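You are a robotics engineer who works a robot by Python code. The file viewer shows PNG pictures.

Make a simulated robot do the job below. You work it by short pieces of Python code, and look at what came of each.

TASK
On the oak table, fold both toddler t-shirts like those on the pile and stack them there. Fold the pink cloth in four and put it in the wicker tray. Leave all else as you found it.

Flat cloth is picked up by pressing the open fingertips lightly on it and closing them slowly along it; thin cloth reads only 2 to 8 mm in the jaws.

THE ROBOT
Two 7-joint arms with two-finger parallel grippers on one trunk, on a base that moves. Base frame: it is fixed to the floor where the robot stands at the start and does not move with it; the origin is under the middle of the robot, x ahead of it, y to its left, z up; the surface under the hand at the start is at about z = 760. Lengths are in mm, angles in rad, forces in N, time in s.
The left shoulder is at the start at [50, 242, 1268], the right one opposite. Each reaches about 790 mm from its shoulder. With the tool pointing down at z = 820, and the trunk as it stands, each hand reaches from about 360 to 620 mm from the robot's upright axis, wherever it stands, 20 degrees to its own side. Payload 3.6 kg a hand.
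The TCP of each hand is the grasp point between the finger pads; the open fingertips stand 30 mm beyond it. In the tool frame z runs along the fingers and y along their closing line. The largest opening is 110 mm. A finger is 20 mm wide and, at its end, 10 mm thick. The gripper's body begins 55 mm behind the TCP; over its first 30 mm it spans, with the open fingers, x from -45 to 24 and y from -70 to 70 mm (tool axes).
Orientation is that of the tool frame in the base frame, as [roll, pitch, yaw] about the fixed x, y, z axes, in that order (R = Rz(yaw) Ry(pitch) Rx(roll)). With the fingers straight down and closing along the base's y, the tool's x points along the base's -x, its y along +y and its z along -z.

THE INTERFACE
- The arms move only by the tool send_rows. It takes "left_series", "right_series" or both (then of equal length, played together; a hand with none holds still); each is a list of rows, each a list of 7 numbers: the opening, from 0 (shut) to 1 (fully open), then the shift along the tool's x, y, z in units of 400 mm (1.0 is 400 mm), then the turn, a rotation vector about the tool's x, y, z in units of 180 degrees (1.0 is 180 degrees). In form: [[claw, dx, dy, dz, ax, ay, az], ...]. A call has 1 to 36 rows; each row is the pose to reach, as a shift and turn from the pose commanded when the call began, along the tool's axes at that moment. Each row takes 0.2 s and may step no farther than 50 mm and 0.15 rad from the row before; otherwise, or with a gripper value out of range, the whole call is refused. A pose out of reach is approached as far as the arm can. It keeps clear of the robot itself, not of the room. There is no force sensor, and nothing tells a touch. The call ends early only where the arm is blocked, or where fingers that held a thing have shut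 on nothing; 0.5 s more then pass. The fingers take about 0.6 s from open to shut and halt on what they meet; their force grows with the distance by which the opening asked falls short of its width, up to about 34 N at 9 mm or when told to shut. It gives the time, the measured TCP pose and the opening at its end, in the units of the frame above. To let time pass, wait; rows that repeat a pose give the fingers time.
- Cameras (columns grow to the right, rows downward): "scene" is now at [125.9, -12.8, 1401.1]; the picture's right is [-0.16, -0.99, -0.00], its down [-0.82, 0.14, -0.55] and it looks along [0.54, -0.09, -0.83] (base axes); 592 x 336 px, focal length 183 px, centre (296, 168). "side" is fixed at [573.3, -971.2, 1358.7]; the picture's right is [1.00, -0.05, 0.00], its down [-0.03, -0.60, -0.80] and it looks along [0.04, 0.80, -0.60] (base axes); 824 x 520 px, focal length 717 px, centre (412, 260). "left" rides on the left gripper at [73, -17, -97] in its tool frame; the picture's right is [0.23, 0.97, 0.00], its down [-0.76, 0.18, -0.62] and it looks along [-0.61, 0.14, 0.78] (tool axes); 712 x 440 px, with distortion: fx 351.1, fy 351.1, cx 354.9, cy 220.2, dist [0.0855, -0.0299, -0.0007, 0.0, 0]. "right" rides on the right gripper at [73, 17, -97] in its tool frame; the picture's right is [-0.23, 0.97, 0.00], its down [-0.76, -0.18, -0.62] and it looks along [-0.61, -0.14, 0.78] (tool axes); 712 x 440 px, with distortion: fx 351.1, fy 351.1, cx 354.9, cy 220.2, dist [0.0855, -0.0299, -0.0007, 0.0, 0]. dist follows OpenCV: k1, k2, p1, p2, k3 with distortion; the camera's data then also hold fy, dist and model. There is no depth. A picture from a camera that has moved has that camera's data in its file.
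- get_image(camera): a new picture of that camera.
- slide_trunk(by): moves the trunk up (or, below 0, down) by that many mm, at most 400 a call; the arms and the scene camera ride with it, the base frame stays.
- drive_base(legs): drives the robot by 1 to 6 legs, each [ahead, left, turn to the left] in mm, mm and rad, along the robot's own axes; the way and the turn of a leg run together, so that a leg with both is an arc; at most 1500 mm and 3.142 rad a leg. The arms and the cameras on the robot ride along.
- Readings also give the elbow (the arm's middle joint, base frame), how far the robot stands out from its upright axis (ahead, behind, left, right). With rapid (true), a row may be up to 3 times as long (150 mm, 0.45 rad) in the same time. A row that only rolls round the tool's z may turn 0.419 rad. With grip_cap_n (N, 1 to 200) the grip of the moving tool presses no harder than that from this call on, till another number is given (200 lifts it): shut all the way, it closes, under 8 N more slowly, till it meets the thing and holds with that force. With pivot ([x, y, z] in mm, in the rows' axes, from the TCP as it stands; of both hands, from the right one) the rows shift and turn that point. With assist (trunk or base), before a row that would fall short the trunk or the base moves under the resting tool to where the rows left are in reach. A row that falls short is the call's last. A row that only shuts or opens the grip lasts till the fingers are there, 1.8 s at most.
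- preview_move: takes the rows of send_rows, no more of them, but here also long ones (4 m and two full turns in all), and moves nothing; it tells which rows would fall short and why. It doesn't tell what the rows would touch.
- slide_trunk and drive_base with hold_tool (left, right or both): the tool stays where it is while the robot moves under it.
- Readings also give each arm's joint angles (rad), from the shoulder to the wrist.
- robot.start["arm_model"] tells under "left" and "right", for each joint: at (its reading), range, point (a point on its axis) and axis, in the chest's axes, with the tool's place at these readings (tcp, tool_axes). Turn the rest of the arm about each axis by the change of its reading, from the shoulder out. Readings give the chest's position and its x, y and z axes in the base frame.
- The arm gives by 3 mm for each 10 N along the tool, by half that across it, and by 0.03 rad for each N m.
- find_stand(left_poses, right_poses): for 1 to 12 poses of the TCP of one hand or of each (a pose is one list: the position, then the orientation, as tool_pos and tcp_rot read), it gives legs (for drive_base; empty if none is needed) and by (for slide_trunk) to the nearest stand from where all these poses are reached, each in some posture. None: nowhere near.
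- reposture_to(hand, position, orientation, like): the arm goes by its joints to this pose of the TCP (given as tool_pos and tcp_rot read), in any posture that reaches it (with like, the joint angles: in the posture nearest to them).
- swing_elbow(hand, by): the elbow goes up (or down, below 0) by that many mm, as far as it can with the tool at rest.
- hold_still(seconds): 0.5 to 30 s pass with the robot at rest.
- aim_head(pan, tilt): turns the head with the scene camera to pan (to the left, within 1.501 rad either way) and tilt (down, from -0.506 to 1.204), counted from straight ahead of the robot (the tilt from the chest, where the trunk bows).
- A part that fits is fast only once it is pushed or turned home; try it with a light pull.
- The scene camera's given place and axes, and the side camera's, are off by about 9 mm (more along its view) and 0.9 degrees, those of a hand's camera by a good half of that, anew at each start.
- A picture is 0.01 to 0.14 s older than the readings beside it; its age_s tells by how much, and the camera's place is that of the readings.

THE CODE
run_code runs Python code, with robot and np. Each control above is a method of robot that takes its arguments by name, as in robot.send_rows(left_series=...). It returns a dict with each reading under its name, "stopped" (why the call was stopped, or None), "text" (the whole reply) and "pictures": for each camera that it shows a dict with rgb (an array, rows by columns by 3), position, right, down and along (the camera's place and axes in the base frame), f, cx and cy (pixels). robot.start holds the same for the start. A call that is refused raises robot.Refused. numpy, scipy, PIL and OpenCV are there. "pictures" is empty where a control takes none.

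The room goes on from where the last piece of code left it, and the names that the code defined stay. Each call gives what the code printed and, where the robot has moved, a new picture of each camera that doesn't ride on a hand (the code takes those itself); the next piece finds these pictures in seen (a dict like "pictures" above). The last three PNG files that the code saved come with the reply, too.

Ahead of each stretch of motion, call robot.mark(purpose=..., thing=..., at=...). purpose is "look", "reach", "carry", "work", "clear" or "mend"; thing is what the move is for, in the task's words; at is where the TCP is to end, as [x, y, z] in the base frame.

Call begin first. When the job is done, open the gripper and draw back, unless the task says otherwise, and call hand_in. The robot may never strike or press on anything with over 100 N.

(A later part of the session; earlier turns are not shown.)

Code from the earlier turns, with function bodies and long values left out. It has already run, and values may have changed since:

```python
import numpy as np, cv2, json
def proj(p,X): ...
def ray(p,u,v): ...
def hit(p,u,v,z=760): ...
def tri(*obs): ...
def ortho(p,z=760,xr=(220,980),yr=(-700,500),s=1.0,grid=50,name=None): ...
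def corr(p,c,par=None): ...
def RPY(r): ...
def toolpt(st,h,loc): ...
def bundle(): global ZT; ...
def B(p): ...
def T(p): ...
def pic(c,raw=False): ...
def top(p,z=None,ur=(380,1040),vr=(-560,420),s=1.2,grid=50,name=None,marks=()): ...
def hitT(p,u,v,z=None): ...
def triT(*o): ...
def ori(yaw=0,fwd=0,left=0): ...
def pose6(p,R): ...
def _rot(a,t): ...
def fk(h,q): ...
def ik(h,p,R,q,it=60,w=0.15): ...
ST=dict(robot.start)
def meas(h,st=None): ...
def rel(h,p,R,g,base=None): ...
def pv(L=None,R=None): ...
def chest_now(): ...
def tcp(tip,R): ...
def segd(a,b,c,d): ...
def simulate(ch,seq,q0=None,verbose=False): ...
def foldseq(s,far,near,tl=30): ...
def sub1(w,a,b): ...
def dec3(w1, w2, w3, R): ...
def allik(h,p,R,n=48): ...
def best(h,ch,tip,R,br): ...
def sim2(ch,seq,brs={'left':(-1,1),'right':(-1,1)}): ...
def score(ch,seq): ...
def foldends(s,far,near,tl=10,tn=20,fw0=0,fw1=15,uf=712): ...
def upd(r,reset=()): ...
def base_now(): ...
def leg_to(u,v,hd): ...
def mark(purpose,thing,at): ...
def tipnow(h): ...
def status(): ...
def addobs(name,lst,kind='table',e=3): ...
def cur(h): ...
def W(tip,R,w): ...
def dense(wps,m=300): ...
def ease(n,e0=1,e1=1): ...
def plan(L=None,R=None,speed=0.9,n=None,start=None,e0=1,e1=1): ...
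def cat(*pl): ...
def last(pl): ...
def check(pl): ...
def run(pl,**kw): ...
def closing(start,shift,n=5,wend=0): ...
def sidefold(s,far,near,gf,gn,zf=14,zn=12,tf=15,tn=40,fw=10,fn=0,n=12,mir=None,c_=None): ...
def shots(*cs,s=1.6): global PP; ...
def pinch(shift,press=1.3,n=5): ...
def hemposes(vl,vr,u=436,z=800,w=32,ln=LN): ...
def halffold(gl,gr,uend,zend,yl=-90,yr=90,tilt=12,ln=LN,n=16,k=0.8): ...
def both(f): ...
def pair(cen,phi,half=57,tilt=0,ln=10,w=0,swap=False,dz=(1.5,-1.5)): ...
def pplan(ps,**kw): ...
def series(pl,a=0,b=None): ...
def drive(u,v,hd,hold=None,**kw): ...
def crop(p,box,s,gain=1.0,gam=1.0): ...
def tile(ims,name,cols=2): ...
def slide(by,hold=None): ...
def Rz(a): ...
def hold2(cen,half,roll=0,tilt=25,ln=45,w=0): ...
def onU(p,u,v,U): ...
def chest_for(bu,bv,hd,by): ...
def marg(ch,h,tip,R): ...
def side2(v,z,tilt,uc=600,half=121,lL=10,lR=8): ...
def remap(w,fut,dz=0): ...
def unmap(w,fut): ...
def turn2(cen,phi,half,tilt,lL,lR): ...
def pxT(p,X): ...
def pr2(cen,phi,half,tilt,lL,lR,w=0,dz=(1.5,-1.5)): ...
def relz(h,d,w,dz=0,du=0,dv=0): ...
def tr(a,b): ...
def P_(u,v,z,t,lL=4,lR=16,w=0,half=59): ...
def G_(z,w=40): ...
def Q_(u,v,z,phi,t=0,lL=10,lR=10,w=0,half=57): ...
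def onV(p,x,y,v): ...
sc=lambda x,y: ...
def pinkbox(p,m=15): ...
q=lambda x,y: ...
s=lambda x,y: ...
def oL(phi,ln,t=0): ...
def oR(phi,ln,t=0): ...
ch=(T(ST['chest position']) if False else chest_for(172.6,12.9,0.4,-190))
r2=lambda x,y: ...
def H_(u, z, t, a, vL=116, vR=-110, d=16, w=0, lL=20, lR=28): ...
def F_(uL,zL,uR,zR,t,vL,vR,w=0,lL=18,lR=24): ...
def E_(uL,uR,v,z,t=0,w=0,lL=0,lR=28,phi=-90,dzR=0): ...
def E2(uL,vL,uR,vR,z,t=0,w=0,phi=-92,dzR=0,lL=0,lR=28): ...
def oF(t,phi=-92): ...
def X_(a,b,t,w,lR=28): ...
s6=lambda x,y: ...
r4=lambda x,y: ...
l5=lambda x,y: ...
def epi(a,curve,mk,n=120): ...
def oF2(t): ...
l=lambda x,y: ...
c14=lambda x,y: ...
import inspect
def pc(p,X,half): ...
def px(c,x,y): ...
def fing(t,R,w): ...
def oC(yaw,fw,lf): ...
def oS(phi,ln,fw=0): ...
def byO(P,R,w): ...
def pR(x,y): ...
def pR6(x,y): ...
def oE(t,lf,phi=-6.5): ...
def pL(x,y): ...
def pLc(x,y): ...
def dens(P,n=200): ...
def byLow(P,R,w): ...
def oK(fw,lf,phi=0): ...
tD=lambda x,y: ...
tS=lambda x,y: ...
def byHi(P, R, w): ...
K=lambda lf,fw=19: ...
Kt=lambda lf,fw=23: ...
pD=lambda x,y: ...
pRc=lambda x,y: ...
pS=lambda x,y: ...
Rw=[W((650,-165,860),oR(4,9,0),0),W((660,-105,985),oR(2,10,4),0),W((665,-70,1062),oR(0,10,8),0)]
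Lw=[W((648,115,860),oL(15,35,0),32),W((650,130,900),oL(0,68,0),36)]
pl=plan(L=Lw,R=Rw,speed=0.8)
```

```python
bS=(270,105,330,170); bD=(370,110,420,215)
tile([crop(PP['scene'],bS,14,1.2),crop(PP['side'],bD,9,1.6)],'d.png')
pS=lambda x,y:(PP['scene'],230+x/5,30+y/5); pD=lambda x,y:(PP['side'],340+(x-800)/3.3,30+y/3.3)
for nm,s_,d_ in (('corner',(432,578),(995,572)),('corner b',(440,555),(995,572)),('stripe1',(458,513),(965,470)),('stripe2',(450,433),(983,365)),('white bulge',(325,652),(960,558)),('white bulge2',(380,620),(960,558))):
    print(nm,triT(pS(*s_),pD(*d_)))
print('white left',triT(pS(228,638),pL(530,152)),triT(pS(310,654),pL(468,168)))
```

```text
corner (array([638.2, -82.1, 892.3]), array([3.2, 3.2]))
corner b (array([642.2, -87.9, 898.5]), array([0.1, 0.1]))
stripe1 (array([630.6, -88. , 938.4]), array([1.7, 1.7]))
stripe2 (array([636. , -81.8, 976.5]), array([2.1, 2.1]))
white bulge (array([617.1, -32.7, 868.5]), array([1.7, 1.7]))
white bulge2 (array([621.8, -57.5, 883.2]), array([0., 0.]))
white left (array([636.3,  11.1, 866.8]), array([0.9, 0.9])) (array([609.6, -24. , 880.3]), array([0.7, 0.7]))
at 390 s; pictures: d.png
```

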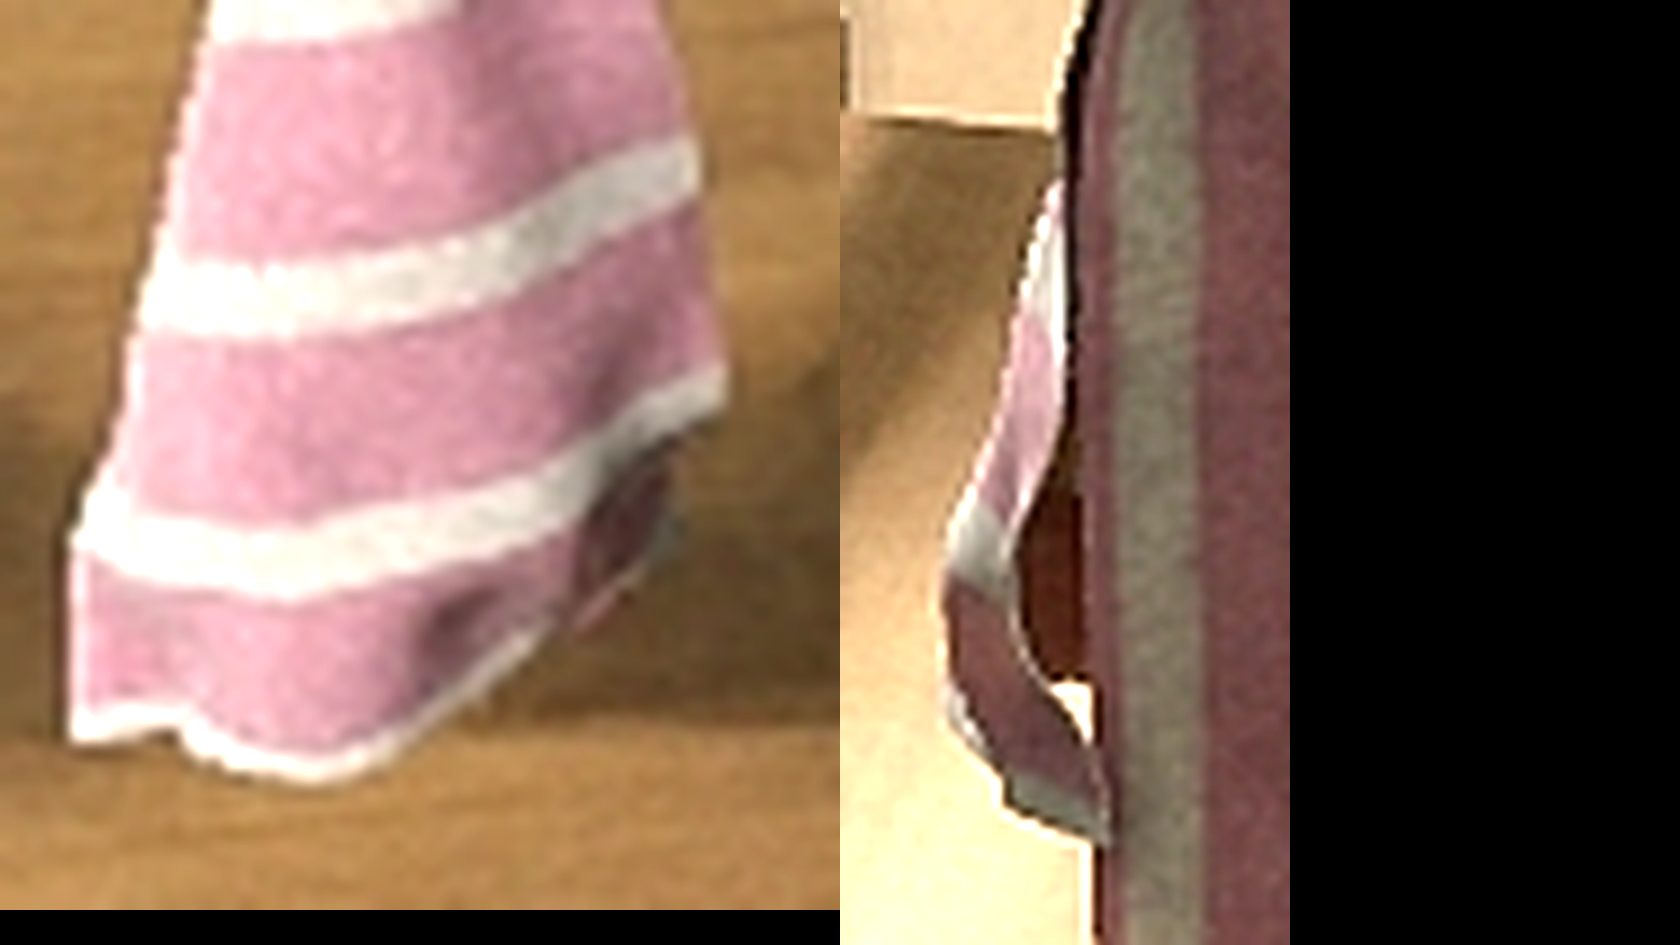

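```python
RR0=cur('right')[1]
print([marg(ch,'right',(690,-30,1050),Rz(d)@RR0) for d in (-45,-90,-135)], marg(ch,'left',(690,10,925),oL(45,72,0)))
Rw=[W((672,-58,1058),Rz(-45)@RR0,0),W((682,-44,1054),Rz(-90)@RR0,0),W((690,-30,1050),Rz(-135)@RR0,0)]
Lw=[W((640,62,932),oL(45,72,0),30)]
pl=plan(L=Lw,R=Rw,speed=0.98)
if check(pl):
    mark('reach','pink cloth left corner',(700,0,925)); run(pl)
status(); shots('left')
tile([crop(PP['scene'],(200,30,360,210),5,1.3),crop(PP['side'],(340,30,560,310),3.3,1.4)],'c.png')
```

```text
[1.3, 0.8, 0.0] 1.2
[18 rows] left hand would fall short: row 16, 17, 18 (row 16: joint 4 at its end (1 is at the shoulder); short by 6.0 mm and 0.052 rad; the last pose is in reach with the trunk moved by 50.0 mm; with assist the robot looks for a place from which the rows are in reach)
t 390.0 base [172.7  12.9   0.4] chest [ 265.   13. 1079.] tilt 0.261 trunk [-193.0, 570.0]
 left: tip [650.3 129.6 899.3] off [ 0.2 -0.4 -0.7] ang 0.3 w 35.9 q [ 1.02  1.01 -0.84  1.95  2.48 -1.12 -0.78] el [421. 508. 953.]
 right: tip [ 665.4  -69.9 1061.3] off [ 0.4  0.  -0.8] ang 0.1 w 2.1 q [ 2.44  0.56 -1.67  1.79  2.59 -1.77  0.22] el [ 519. -369. 1230.]
at 393 s; pictures: scene, side, a.png, c.png
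```

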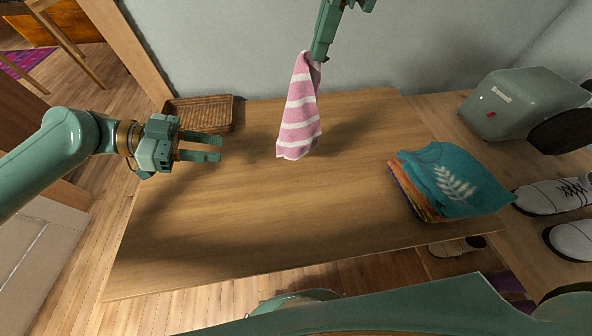

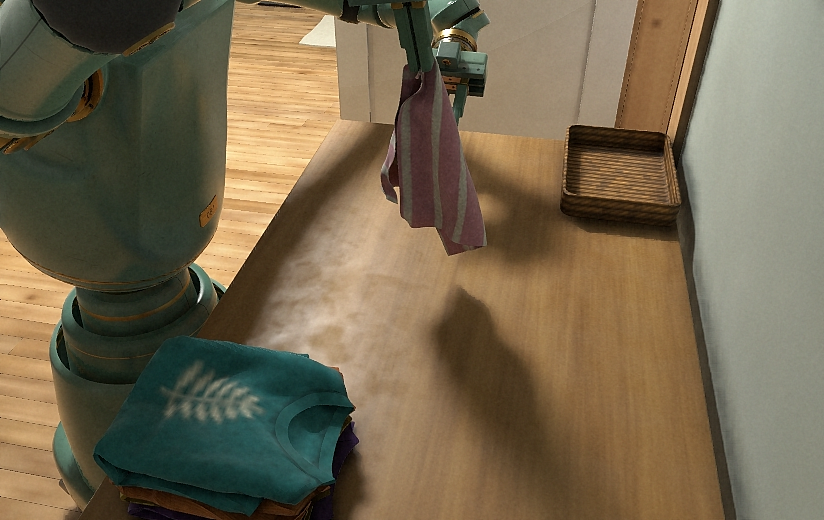

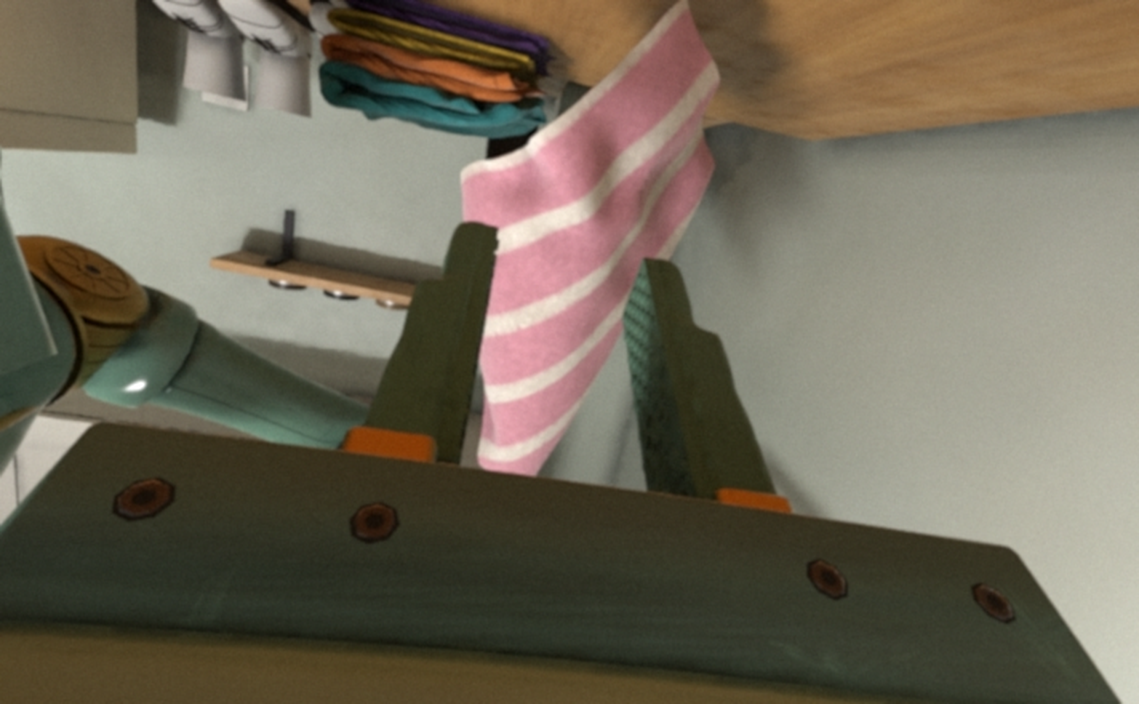

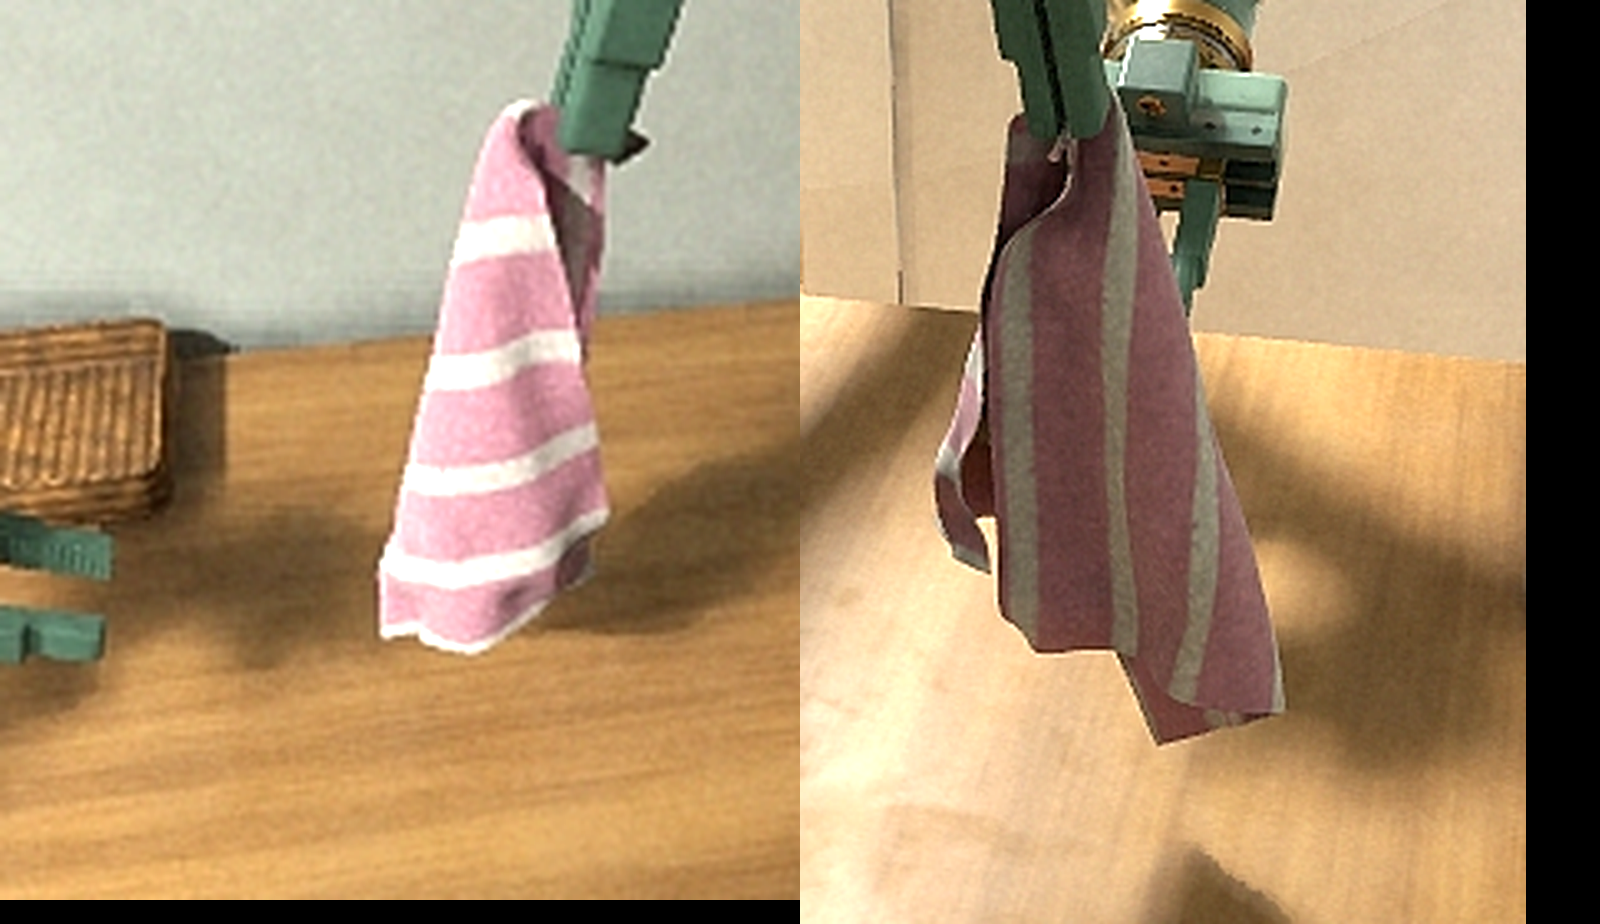

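```python
Rf=Rz(-135)@oR(0,13,0)
print(marg(ch,'right',(735,-25,1040),Rf), marg(ch,'left',(690,62,925),oL(42,72,0)),marg(ch,'left',(745,0,910),oL(42,72,0)))
Rw=[W((690,-55,1056),Rz(-45)@oR(0,11,5),0),W((714,-40,1048),Rz(-90)@oR(0,12,2),0),W((735,-25,1040),Rf,0)]
Lw=[W((688,66,922),oL(42,72,0),30)]
pl=plan(L=Lw,R=Rw,speed=0.98)
if check(pl):
    mark('reach','pink cloth left corner',(745,0,910)); run(pl)
status(); shots('left')
tile([crop(PP['scene'],(200,30,360,210),5,1.3),crop(PP['side'],(400,30,620,310),3.3,1.4)],'c.png')
```

```text
0.9 1.0 3.3
[18 rows] every row is in reach
t 396.7 base [172.7  12.9   0.4] chest [ 265.   13. 1080.] tilt 0.26 trunk [-193.0, 570.0]
 left: tip [688.5  65.9 921.3] off [ 0.5 -0.2 -0.5] ang 0.5 w 30.0 q [ 0.86  0.8  -0.82  2.37  0.83 -0.92  0.74] el [428. 466. 896.]
 right: tip [ 735.   -25.1 1039.1] off [-0.   0.1 -0.9] ang 0.2 w 2.1 q [ 2.53  0.08 -2.02  1.32  2.7  -1.83  2.41] el [ 533. -226. 1267.]
at 397 s; pictures: scene, side, a.png, c.png
```

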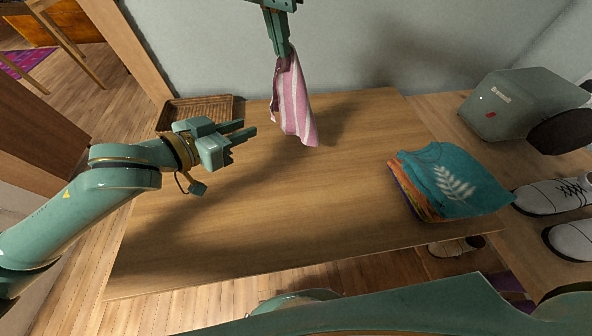

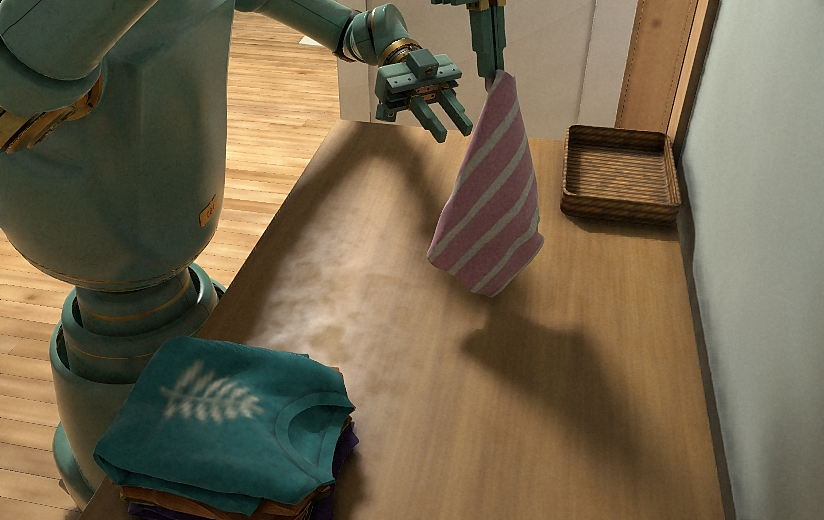

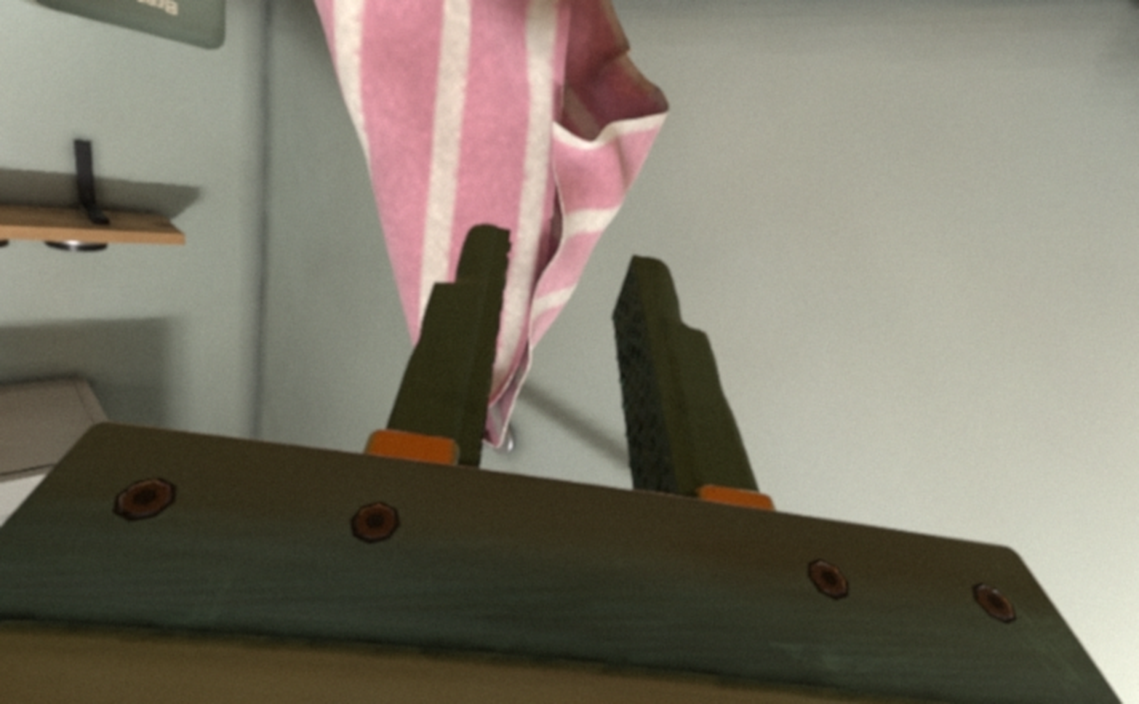

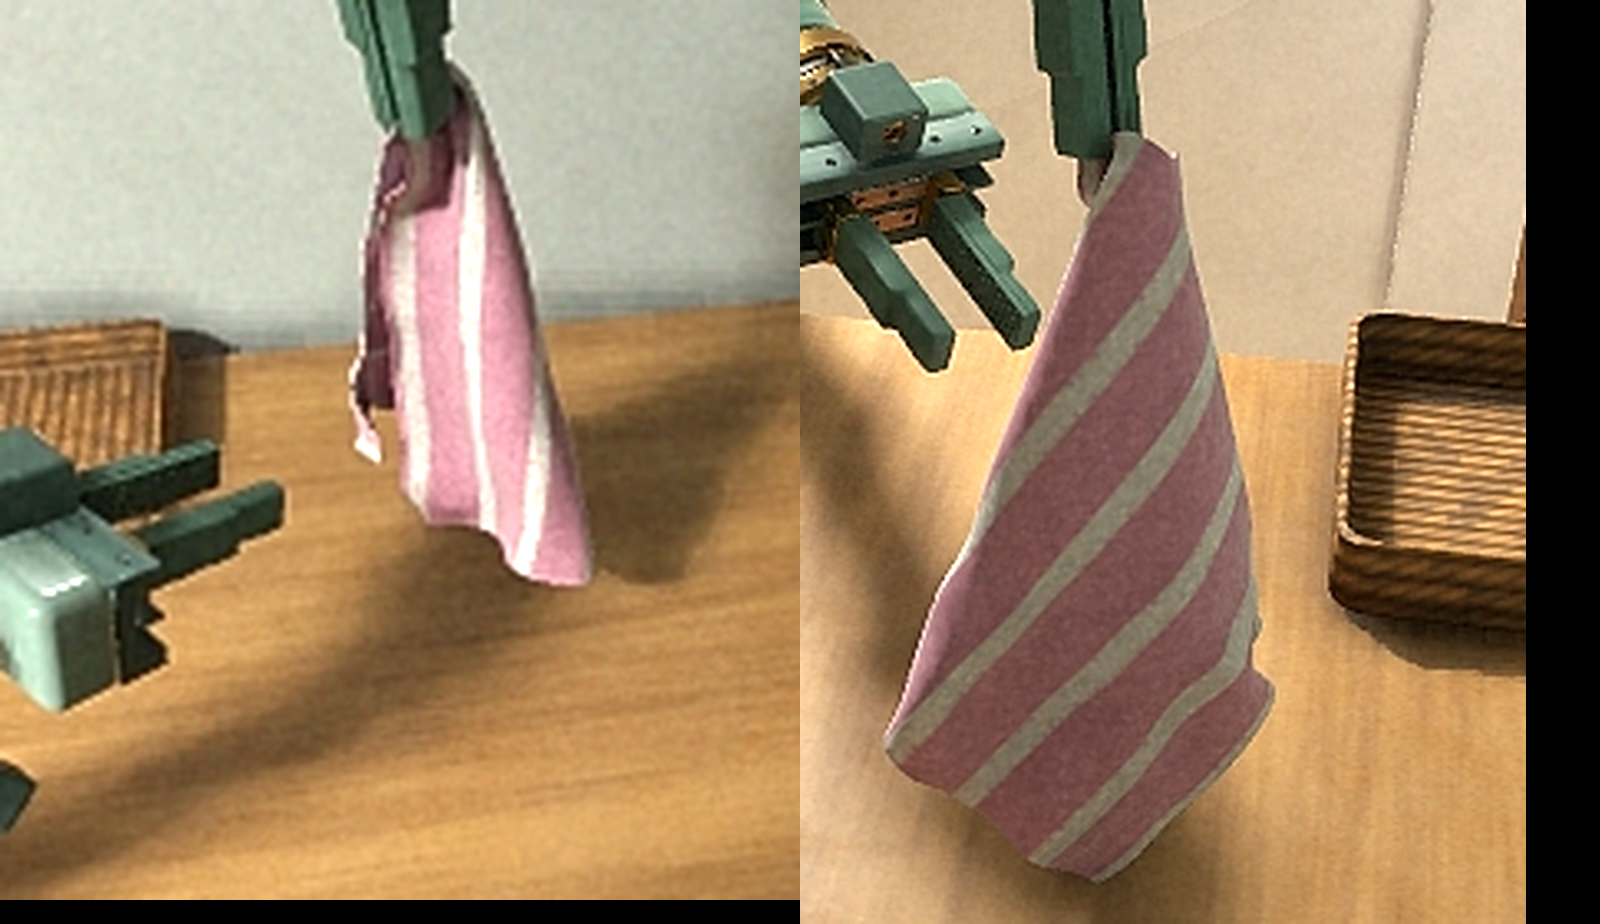

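```python
shots('left')
bS=(255,70,305,145); bL=(300,40,440,250)
tile([crop(PP['scene'],bS,14,1.2),crop(PP['left'],bL,5,1.3)],'d.png')
```

```text
at 397 s; pictures: a.png, d.png
```

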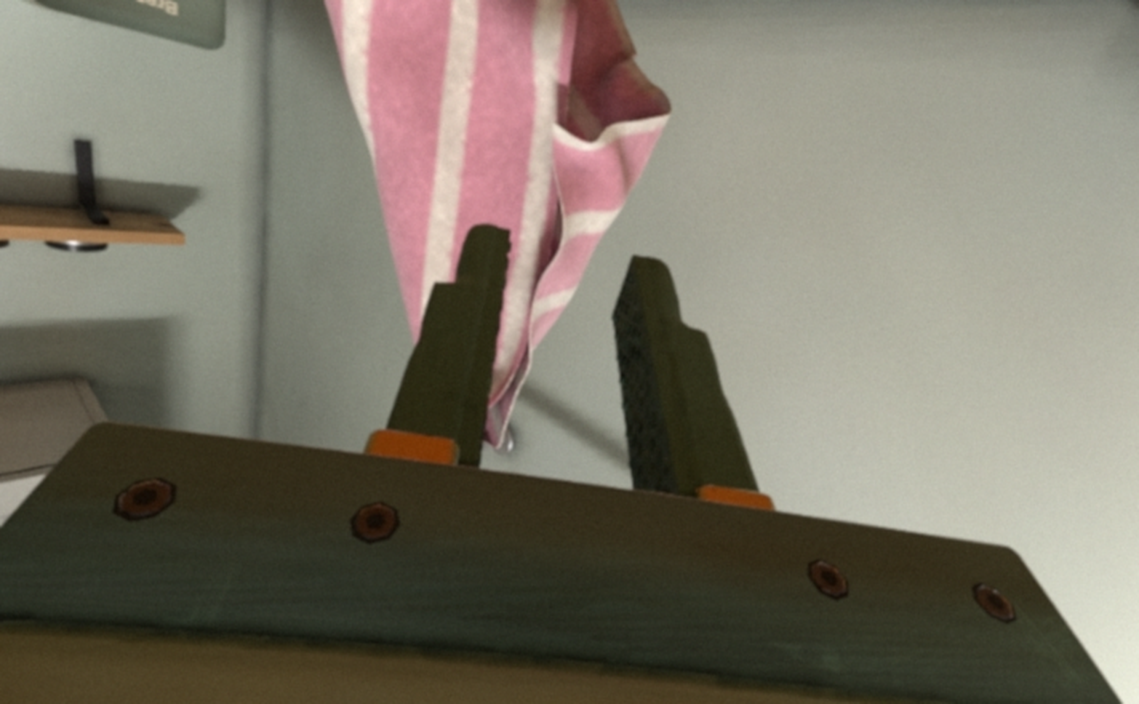

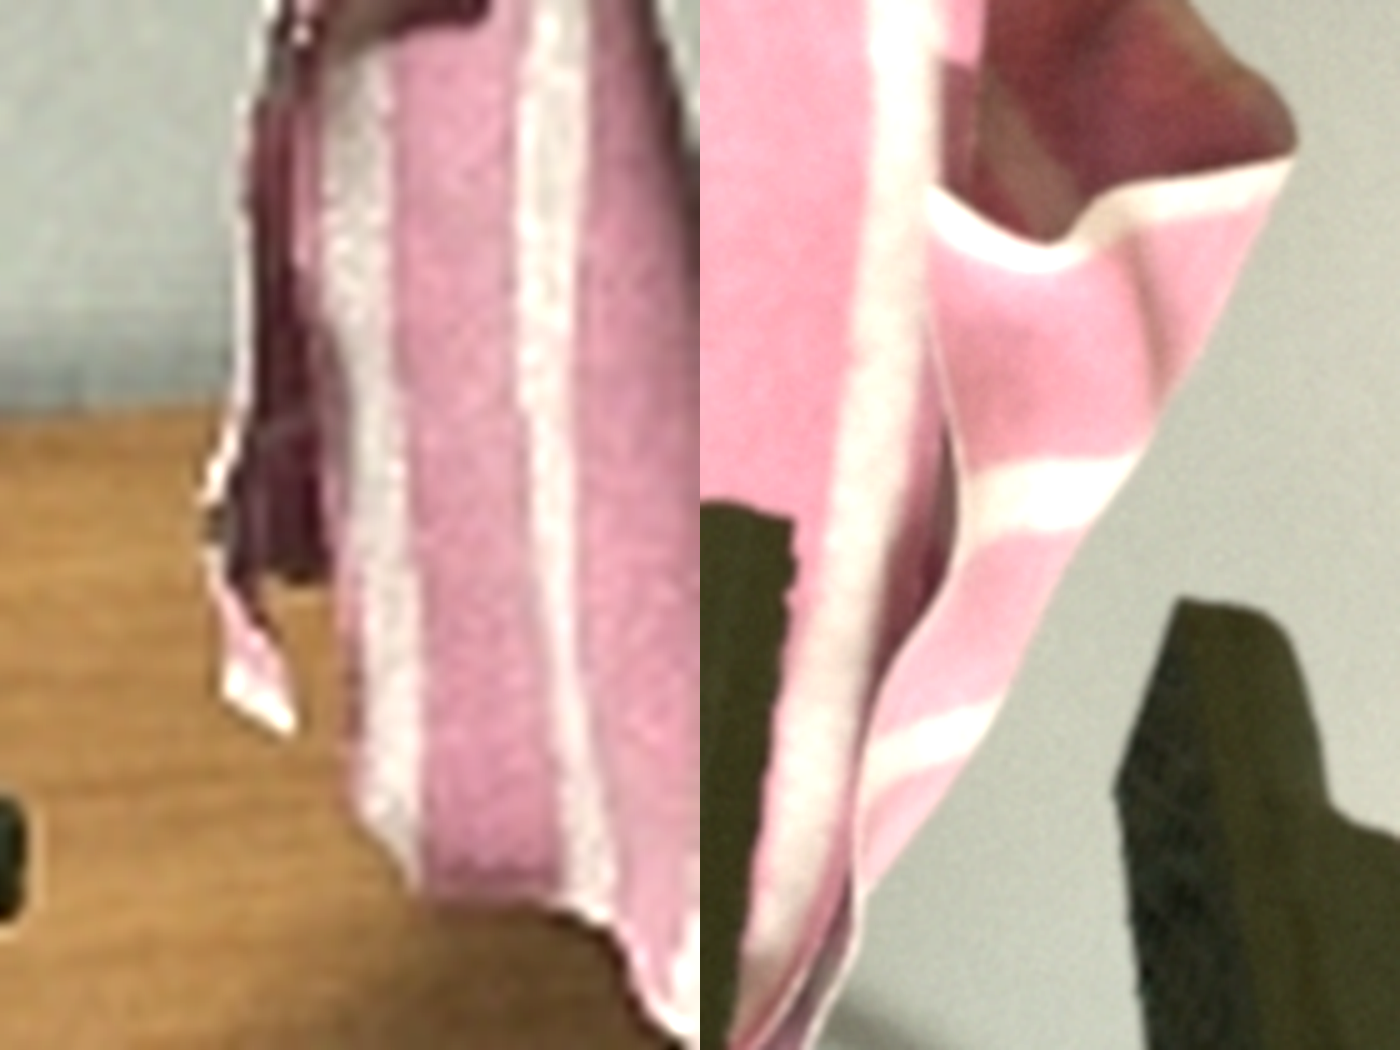

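```python
pS=lambda x,y:(PP['scene'],bS[0]+x/14,bS[1]+y/14); pLc=lambda x,y:(PP['left'],bL[0]+(x-700)/5,bL[1]+y/5)
print('corner',triT(pS(297,735),pLc(928,185)))
print('stripe1',triT(pS(208,530),pLc(968,505)),triT(pS(208,490),pLc(968,505)))
print('stripe2',triT(pS(240,300),pLc(865,765)))
print('white1',triT(pS(225,695),pLc(1050,245)))
def match(sc,lp):
    D=dens(np.array(sc,float),80)
    for x,y in lp:
        res=[triT(pLc(x,y),pS(a,b)) for a,b in D]; i=int(np.argmin([r_[1].sum() for r_ in res])); print((x,y),res[i])
print('pink edge'); match([(297,735),(268,640),(235,585),(210,530),(215,470),(240,410),(243,200)],[(925,290),(950,400),(968,505),(945,590),(880,690),(860,800)])
print('flap edge'); match([(360,800),(352,690),(333,580),(315,420),(298,250),(295,120)],[(982,20),(972,150)])
print('flap stripe (centre)'); match([(395,830),(390,650),(372,450),(355,250),(350,100)],[(905,60),(895,250),(862,480),(830,720)])
print('white edge'); match([(297,735),(225,695),(215,600),(230,570),(330,580)],[(990,225),(1050,245),(1110,192),(1200,175),(1295,155)])
print(T(PP['left']['position']).round())
```

```text
corner (array([735.9,  -0.5, 883.2]), array([1.6, 1.6]))
stripe1 (array([746.5,   8.9, 919.5]), array([0.5, 0.5])) (array([751.6,   6.6, 921.6]), array([2.7, 2.7]))
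stripe2 (array([750.2,  -2.3, 959.2]), array([1.4, 1.4]))
white1 (array([745.3,  11.7, 886.3]), array([1.8, 1.8]))
pink edge
(925, 290) (array([738.8,   0.9, 895.3]), array([0.3, 0.3]))
(950, 400) (array([743.3,   4.9, 907.4]), array([0.1, 0.1]))
(968, 505) (array([746.3,   8.6, 919.2]), array([0., 0.]))
(945, 590) (array([747.7,   6.5, 930.7]), array([0.1, 0.1]))
(880, 690) (array([745.4,   0.8, 946. ]), array([0.1, 0.1]))
(860, 800) (array([748.6,  -1.7, 963. ]), array([0., 0.]))
flap edge
(982, 20) (array([753.9, -12.8, 863.9]), array([0.3, 0.3]))
(972, 150) (array([755.7, -12.6, 878. ]), array([0.3, 0.3]))
flap stripe (centre)
(905, 60) (array([747.7, -19.4, 870. ]), array([0.3, 0.3]))
(895, 250) (array([753.1, -20.5, 891.8]), array([0.3, 0.3]))
(862, 480) (array([755.3, -20.5, 922.2]), array([0.2, 0.2]))
(830, 720) (array([759.1, -21.1, 958.2]), array([0.2, 0.2]))
white edge
(990, 225) (array([740.1,   8.4, 886.8]), array([0., 0.]))
(1050, 245) (array([771.3,  -9.4, 886.9]), array([0., 0.]))
(1110, 192) (array([757.1,  10.8, 879.9]), array([0.1, 0.1]))
(1200, 175) (array([773.9,  10.8, 875. ]), array([0., 0.]))
(1295, 155) (array([796.6,   8.3, 868.7]), array([0., 0.]))
[578. 162. 891.]
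at 397 s; pictures: none, as the robot has not moved
```

```python
ph=70; RG=oL(ph,80,0); d=RG[:,2]; lat=np.array([np.cos(np.radians(ph)),np.sin(np.radians(ph)),0]); print(d.round(2),lat.round(2))
tipG=np.array([742,4,901.])+15*d+3.0*lat; print(tipG.round(1), marg(ch,'left',tipG,RG), marg(ch,'left',tipG-40*d,RG))
p1=plan(L=[W(tipG-38*d,RG,33)],speed=0.8,e1=0); p2=plan(L=[W(tipG,RG,33)],start=last(p1),n=4,e0=0)
pl=cat(p1,p2)
if check(pl):
    mark('reach','pink cloth left corner',tipG); run(pl)
status(); shots('left')
tile([crop(PP['scene'],(235,70,325,160),10,1.2),crop(PP['left'],(260,40,460,250),4.3,1.3)],'d.png')
```

```text
[ 0.93 -0.34 -0.17] [0.34 0.94 0.  ]
[756.9   1.8 898.4] 2.8 2.1
[9 rows] every row is in reach
STOPPED stopped in row 5 (left hand): the arm was blocked; the commanded pose is now the measured one
clock: 399.4
left_tool_pos: [676.1, -120.9, 919.3]
left_tcp_rot: [3.108, 1.331, 2.287]
left_grip_width: 33.1
left_joint angles: [0.73, 0.51, -0.848, 2.34, 0.356, -1.199, 1.0]
left_elbow: [509.9, 268.0, 830.9]
right_tool_pos: [701.8, -204.7, 1068.9]
right_tcp_rot: [-3.14, 0.228, 2.102]
right_grip_width: 2.1
right_joint angles: [2.532, 0.08, -2.023, 1.312, 2.7, -1.833, 2.41]
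right_elbow: [458.1, -354.0, 1267.1]
left joints allow a turn about the tool's z of: [5.76, -1.92]
trunk travel left (down, up): [-193.0, 570.0]
robot x, y, heading: [170.3, -31.3, -0.249]
stands out: [610.0, 320.0, 450.0, 320.0]
chest position: [259.6, -54.7, 1080.1]
chest axes: [[0.9359, -0.2381, -0.2597], [0.2465, 0.9691, -0.0001], [0.2517, -0.064, 0.9657]]
head pan, tilt: [-0.164, 0.986]
stopped in row 5 (left hand): the arm was blocked; the commanded pose is now the measured one
t 399.4 base [172.7  12.9   0.4] chest [ 265.   13. 1080.] tilt 0.26 trunk [-193.0, 570.0]
 left: tip [709.3  39.1 912.2] off [0. 0. 0.] ang 0.0 w 33.1 q [ 0.73  0.51 -0.85  2.34  0.36 -1.2   1.  ] el [425. 389. 831.]
 right: tip [ 735.5  -24.7 1039.7] off [ 0.5  0.3 -0.3] ang 0.2 w 2.1 q [ 2.53  0.08 -2.02  1.31  2.7  -1.83  2.41] el [ 533. -226. 1267.]
at 400 s; pictures: scene, side, a.png, d.png
```

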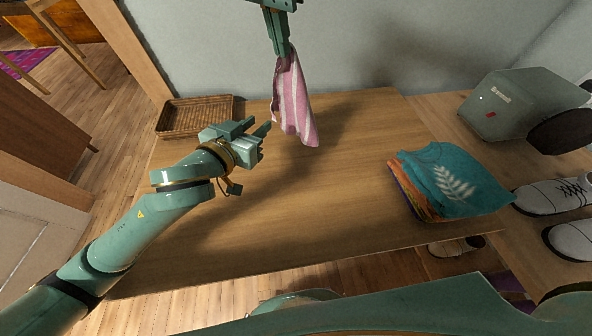

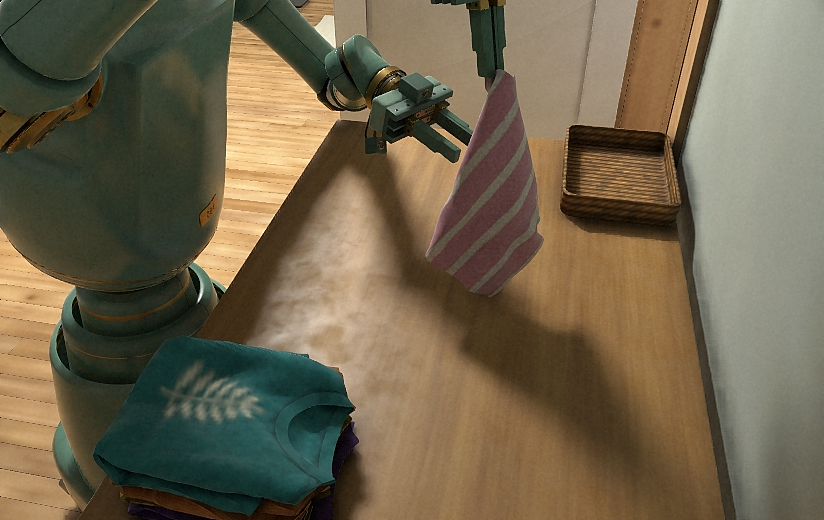

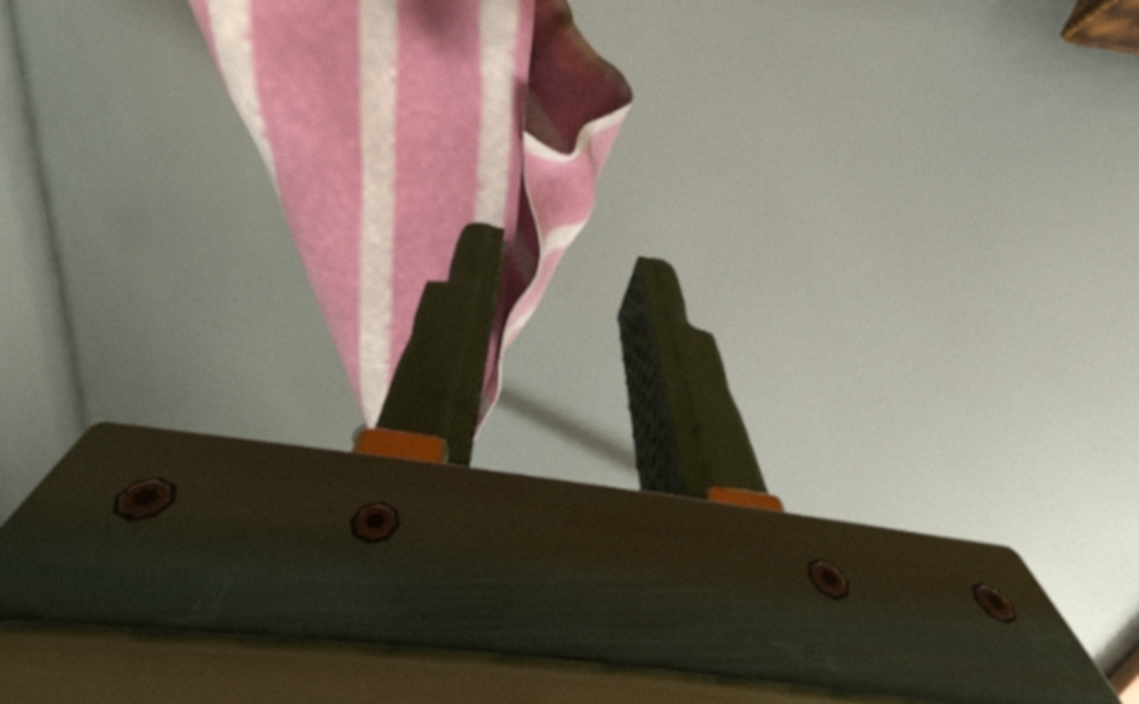

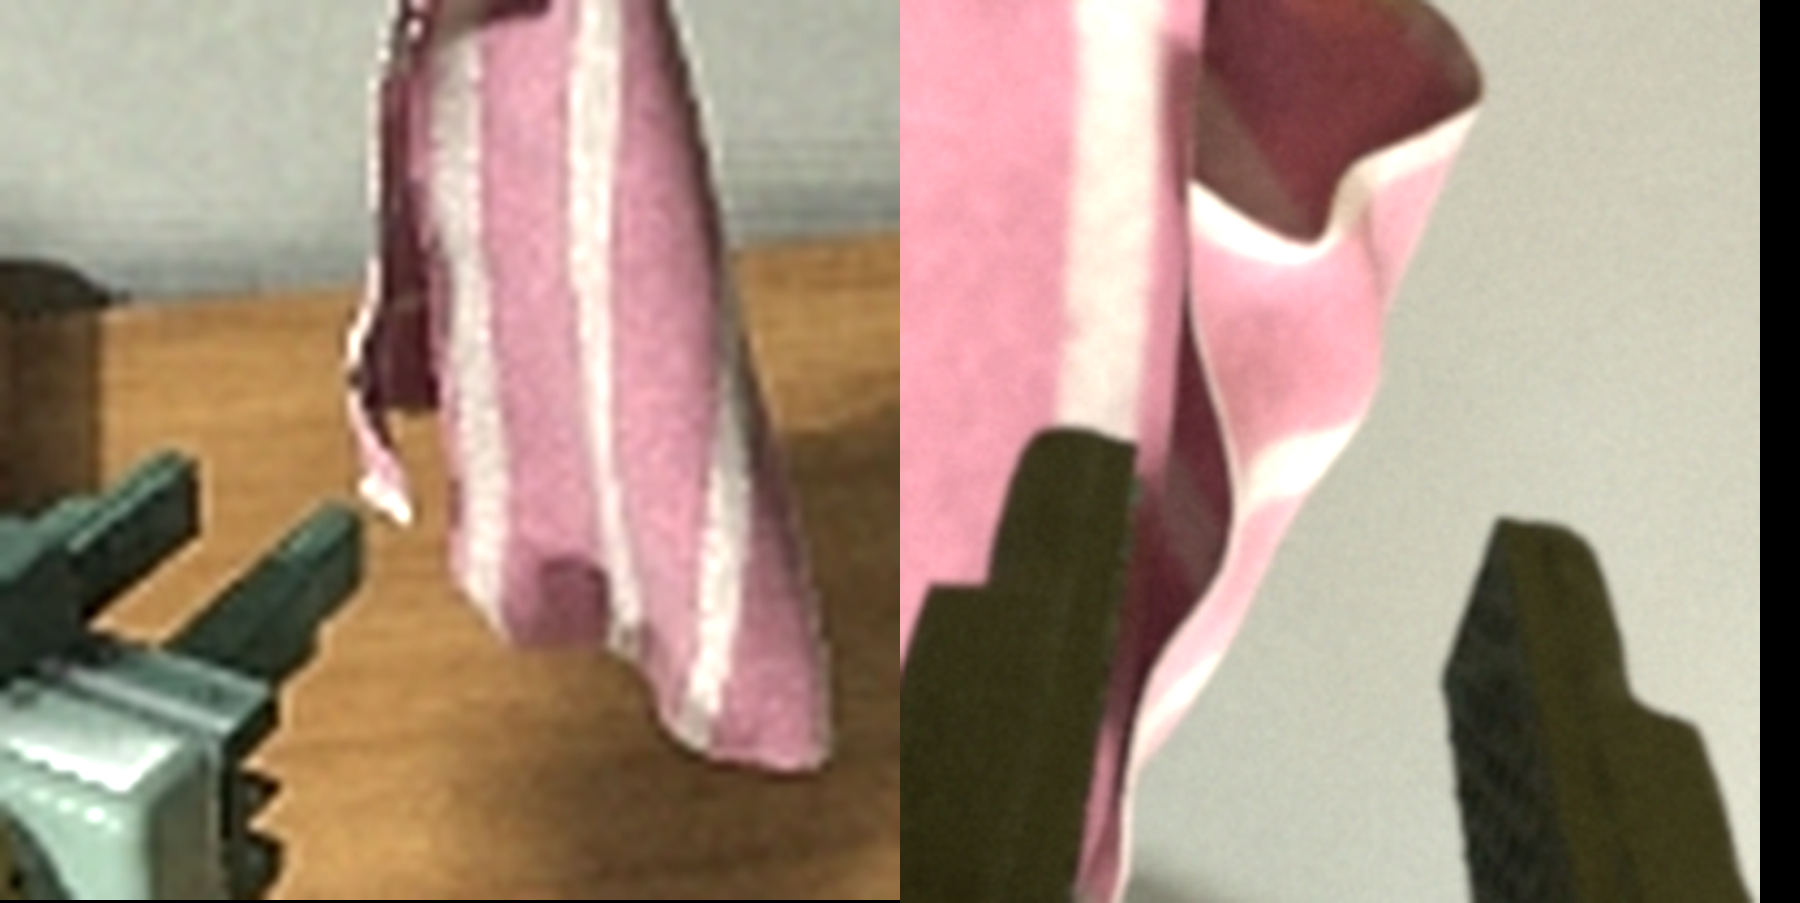

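```python
r=robot.swing_elbow(hand='left',by=120); upd(r); print(r['stopped'])
status()
shots('left')
```

```text
None
t 401.8 base [172.7  12.9   0.4] chest [ 265.   13. 1080.] tilt 0.259 trunk [-193.0, 570.0]
 left: tip [709.   39.3 912.3] off [-0.4  0.2  0. ] ang 0.3 w 33.1 q [ 1.29  0.72 -1.44  2.34  0.22 -1.23  1.64] el [498. 441. 947.]
 right: tip [ 735.4  -24.7 1039.5] off [ 0.4  0.4 -0.5] ang 0.2 w 2.1 q [ 2.53  0.08 -2.02  1.31  2.7  -1.83  2.41] el [ 534. -225. 1267.]
at 402 s; pictures: scene, side, a.png
```

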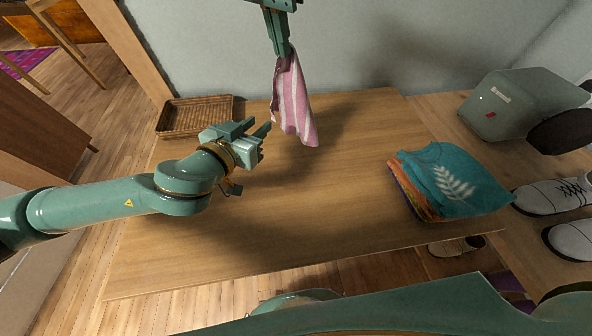

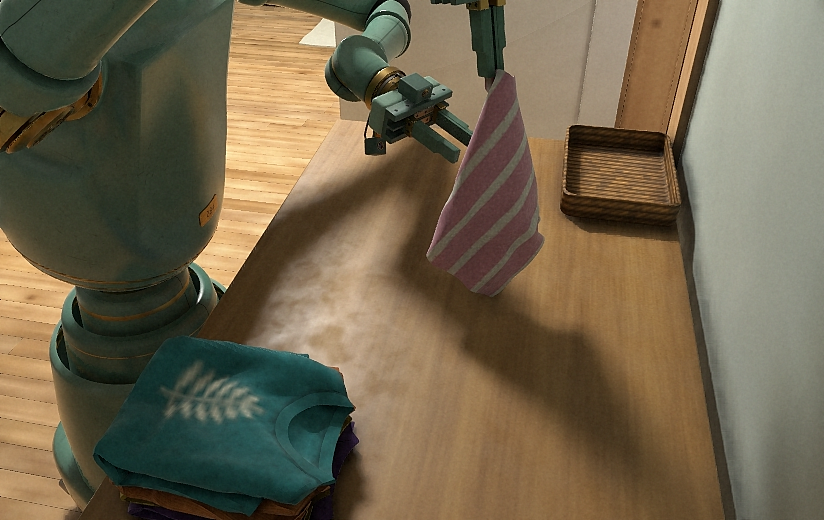

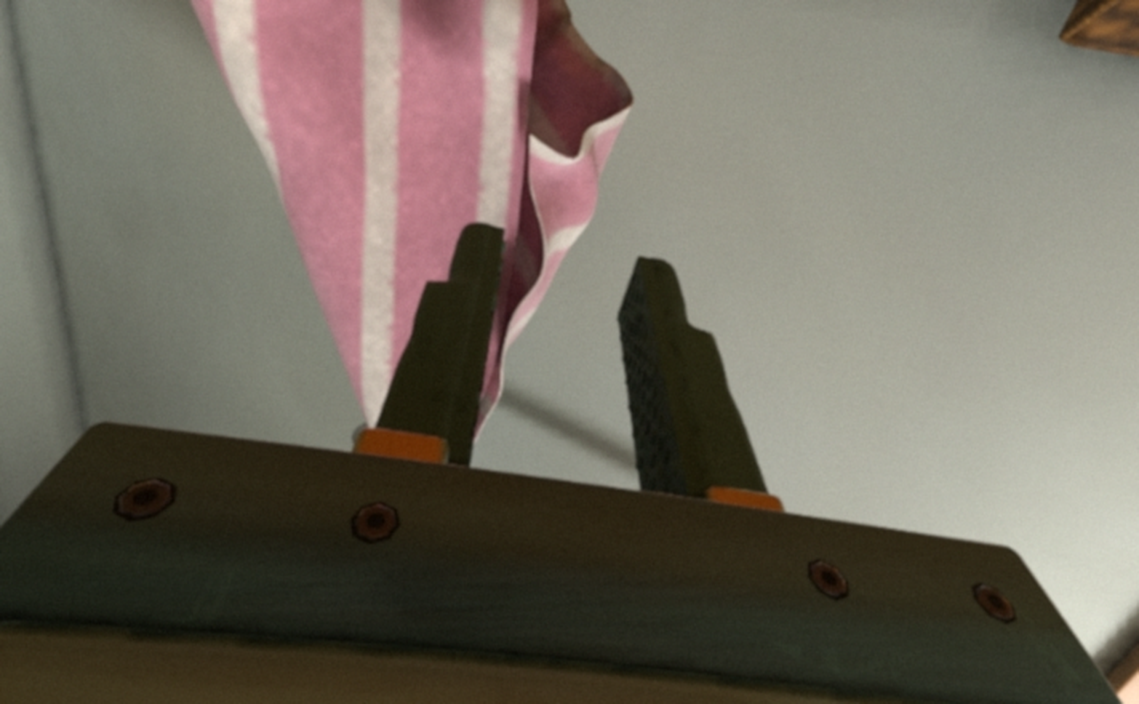

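```python
def elbows(pl):
    cp,cR=chest_now() if False else ch
    for h,v in pl.items():
        q=np.array(ST[h+'_joint angles']); E=[]
        for tip,R,w in v:
            q,e,er,pts=ik(h,cR.T@(tcp(tip,R)-cp),cR.T@R,q,it=40); E.append(pts[3]@cR.T+cp)
        E=np.array(E); i=E[:,2].argmin(); print(h,'lowest elbow',E[i].round(),'row',i+1,'end',E[-1].round(),'q',q.round(2))
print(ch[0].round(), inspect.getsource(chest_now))
print('corner',triT(pL(530,137),pS(297,735)))
RG=oL(64,79,0); d=RG[:,2]; lat=np.array([np.cos(np.radians(64)),np.sin(np.radians(64)),0])
tipG=np.array([742,4.5,901.])+15*d+3.5*lat; print(tipG.round(1))
p1=plan(L=[W(tipG-32*d,RG,33),W(tipG,RG,33)],n=6); elbows(p1)
if check(p1): run(p1)
status(); shots('left')
tile([crop(PP['scene'],(235,70,325,160),10,1.2),crop(PP['left'],(260,40,460,250),4.3,1.3)],'d.png')
```

```text
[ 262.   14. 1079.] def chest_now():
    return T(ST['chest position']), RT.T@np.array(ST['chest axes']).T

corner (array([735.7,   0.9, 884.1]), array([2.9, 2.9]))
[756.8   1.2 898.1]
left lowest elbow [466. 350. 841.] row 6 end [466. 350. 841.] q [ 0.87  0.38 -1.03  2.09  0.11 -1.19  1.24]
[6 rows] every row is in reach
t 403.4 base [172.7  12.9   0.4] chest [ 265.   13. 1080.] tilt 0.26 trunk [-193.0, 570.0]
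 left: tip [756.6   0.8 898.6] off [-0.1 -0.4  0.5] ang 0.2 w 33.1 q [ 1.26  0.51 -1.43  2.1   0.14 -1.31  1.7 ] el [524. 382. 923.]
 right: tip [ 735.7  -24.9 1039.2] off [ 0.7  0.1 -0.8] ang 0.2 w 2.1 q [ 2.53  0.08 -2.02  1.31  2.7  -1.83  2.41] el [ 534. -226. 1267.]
at 404 s; pictures: scene, side, a.png, d.png
```

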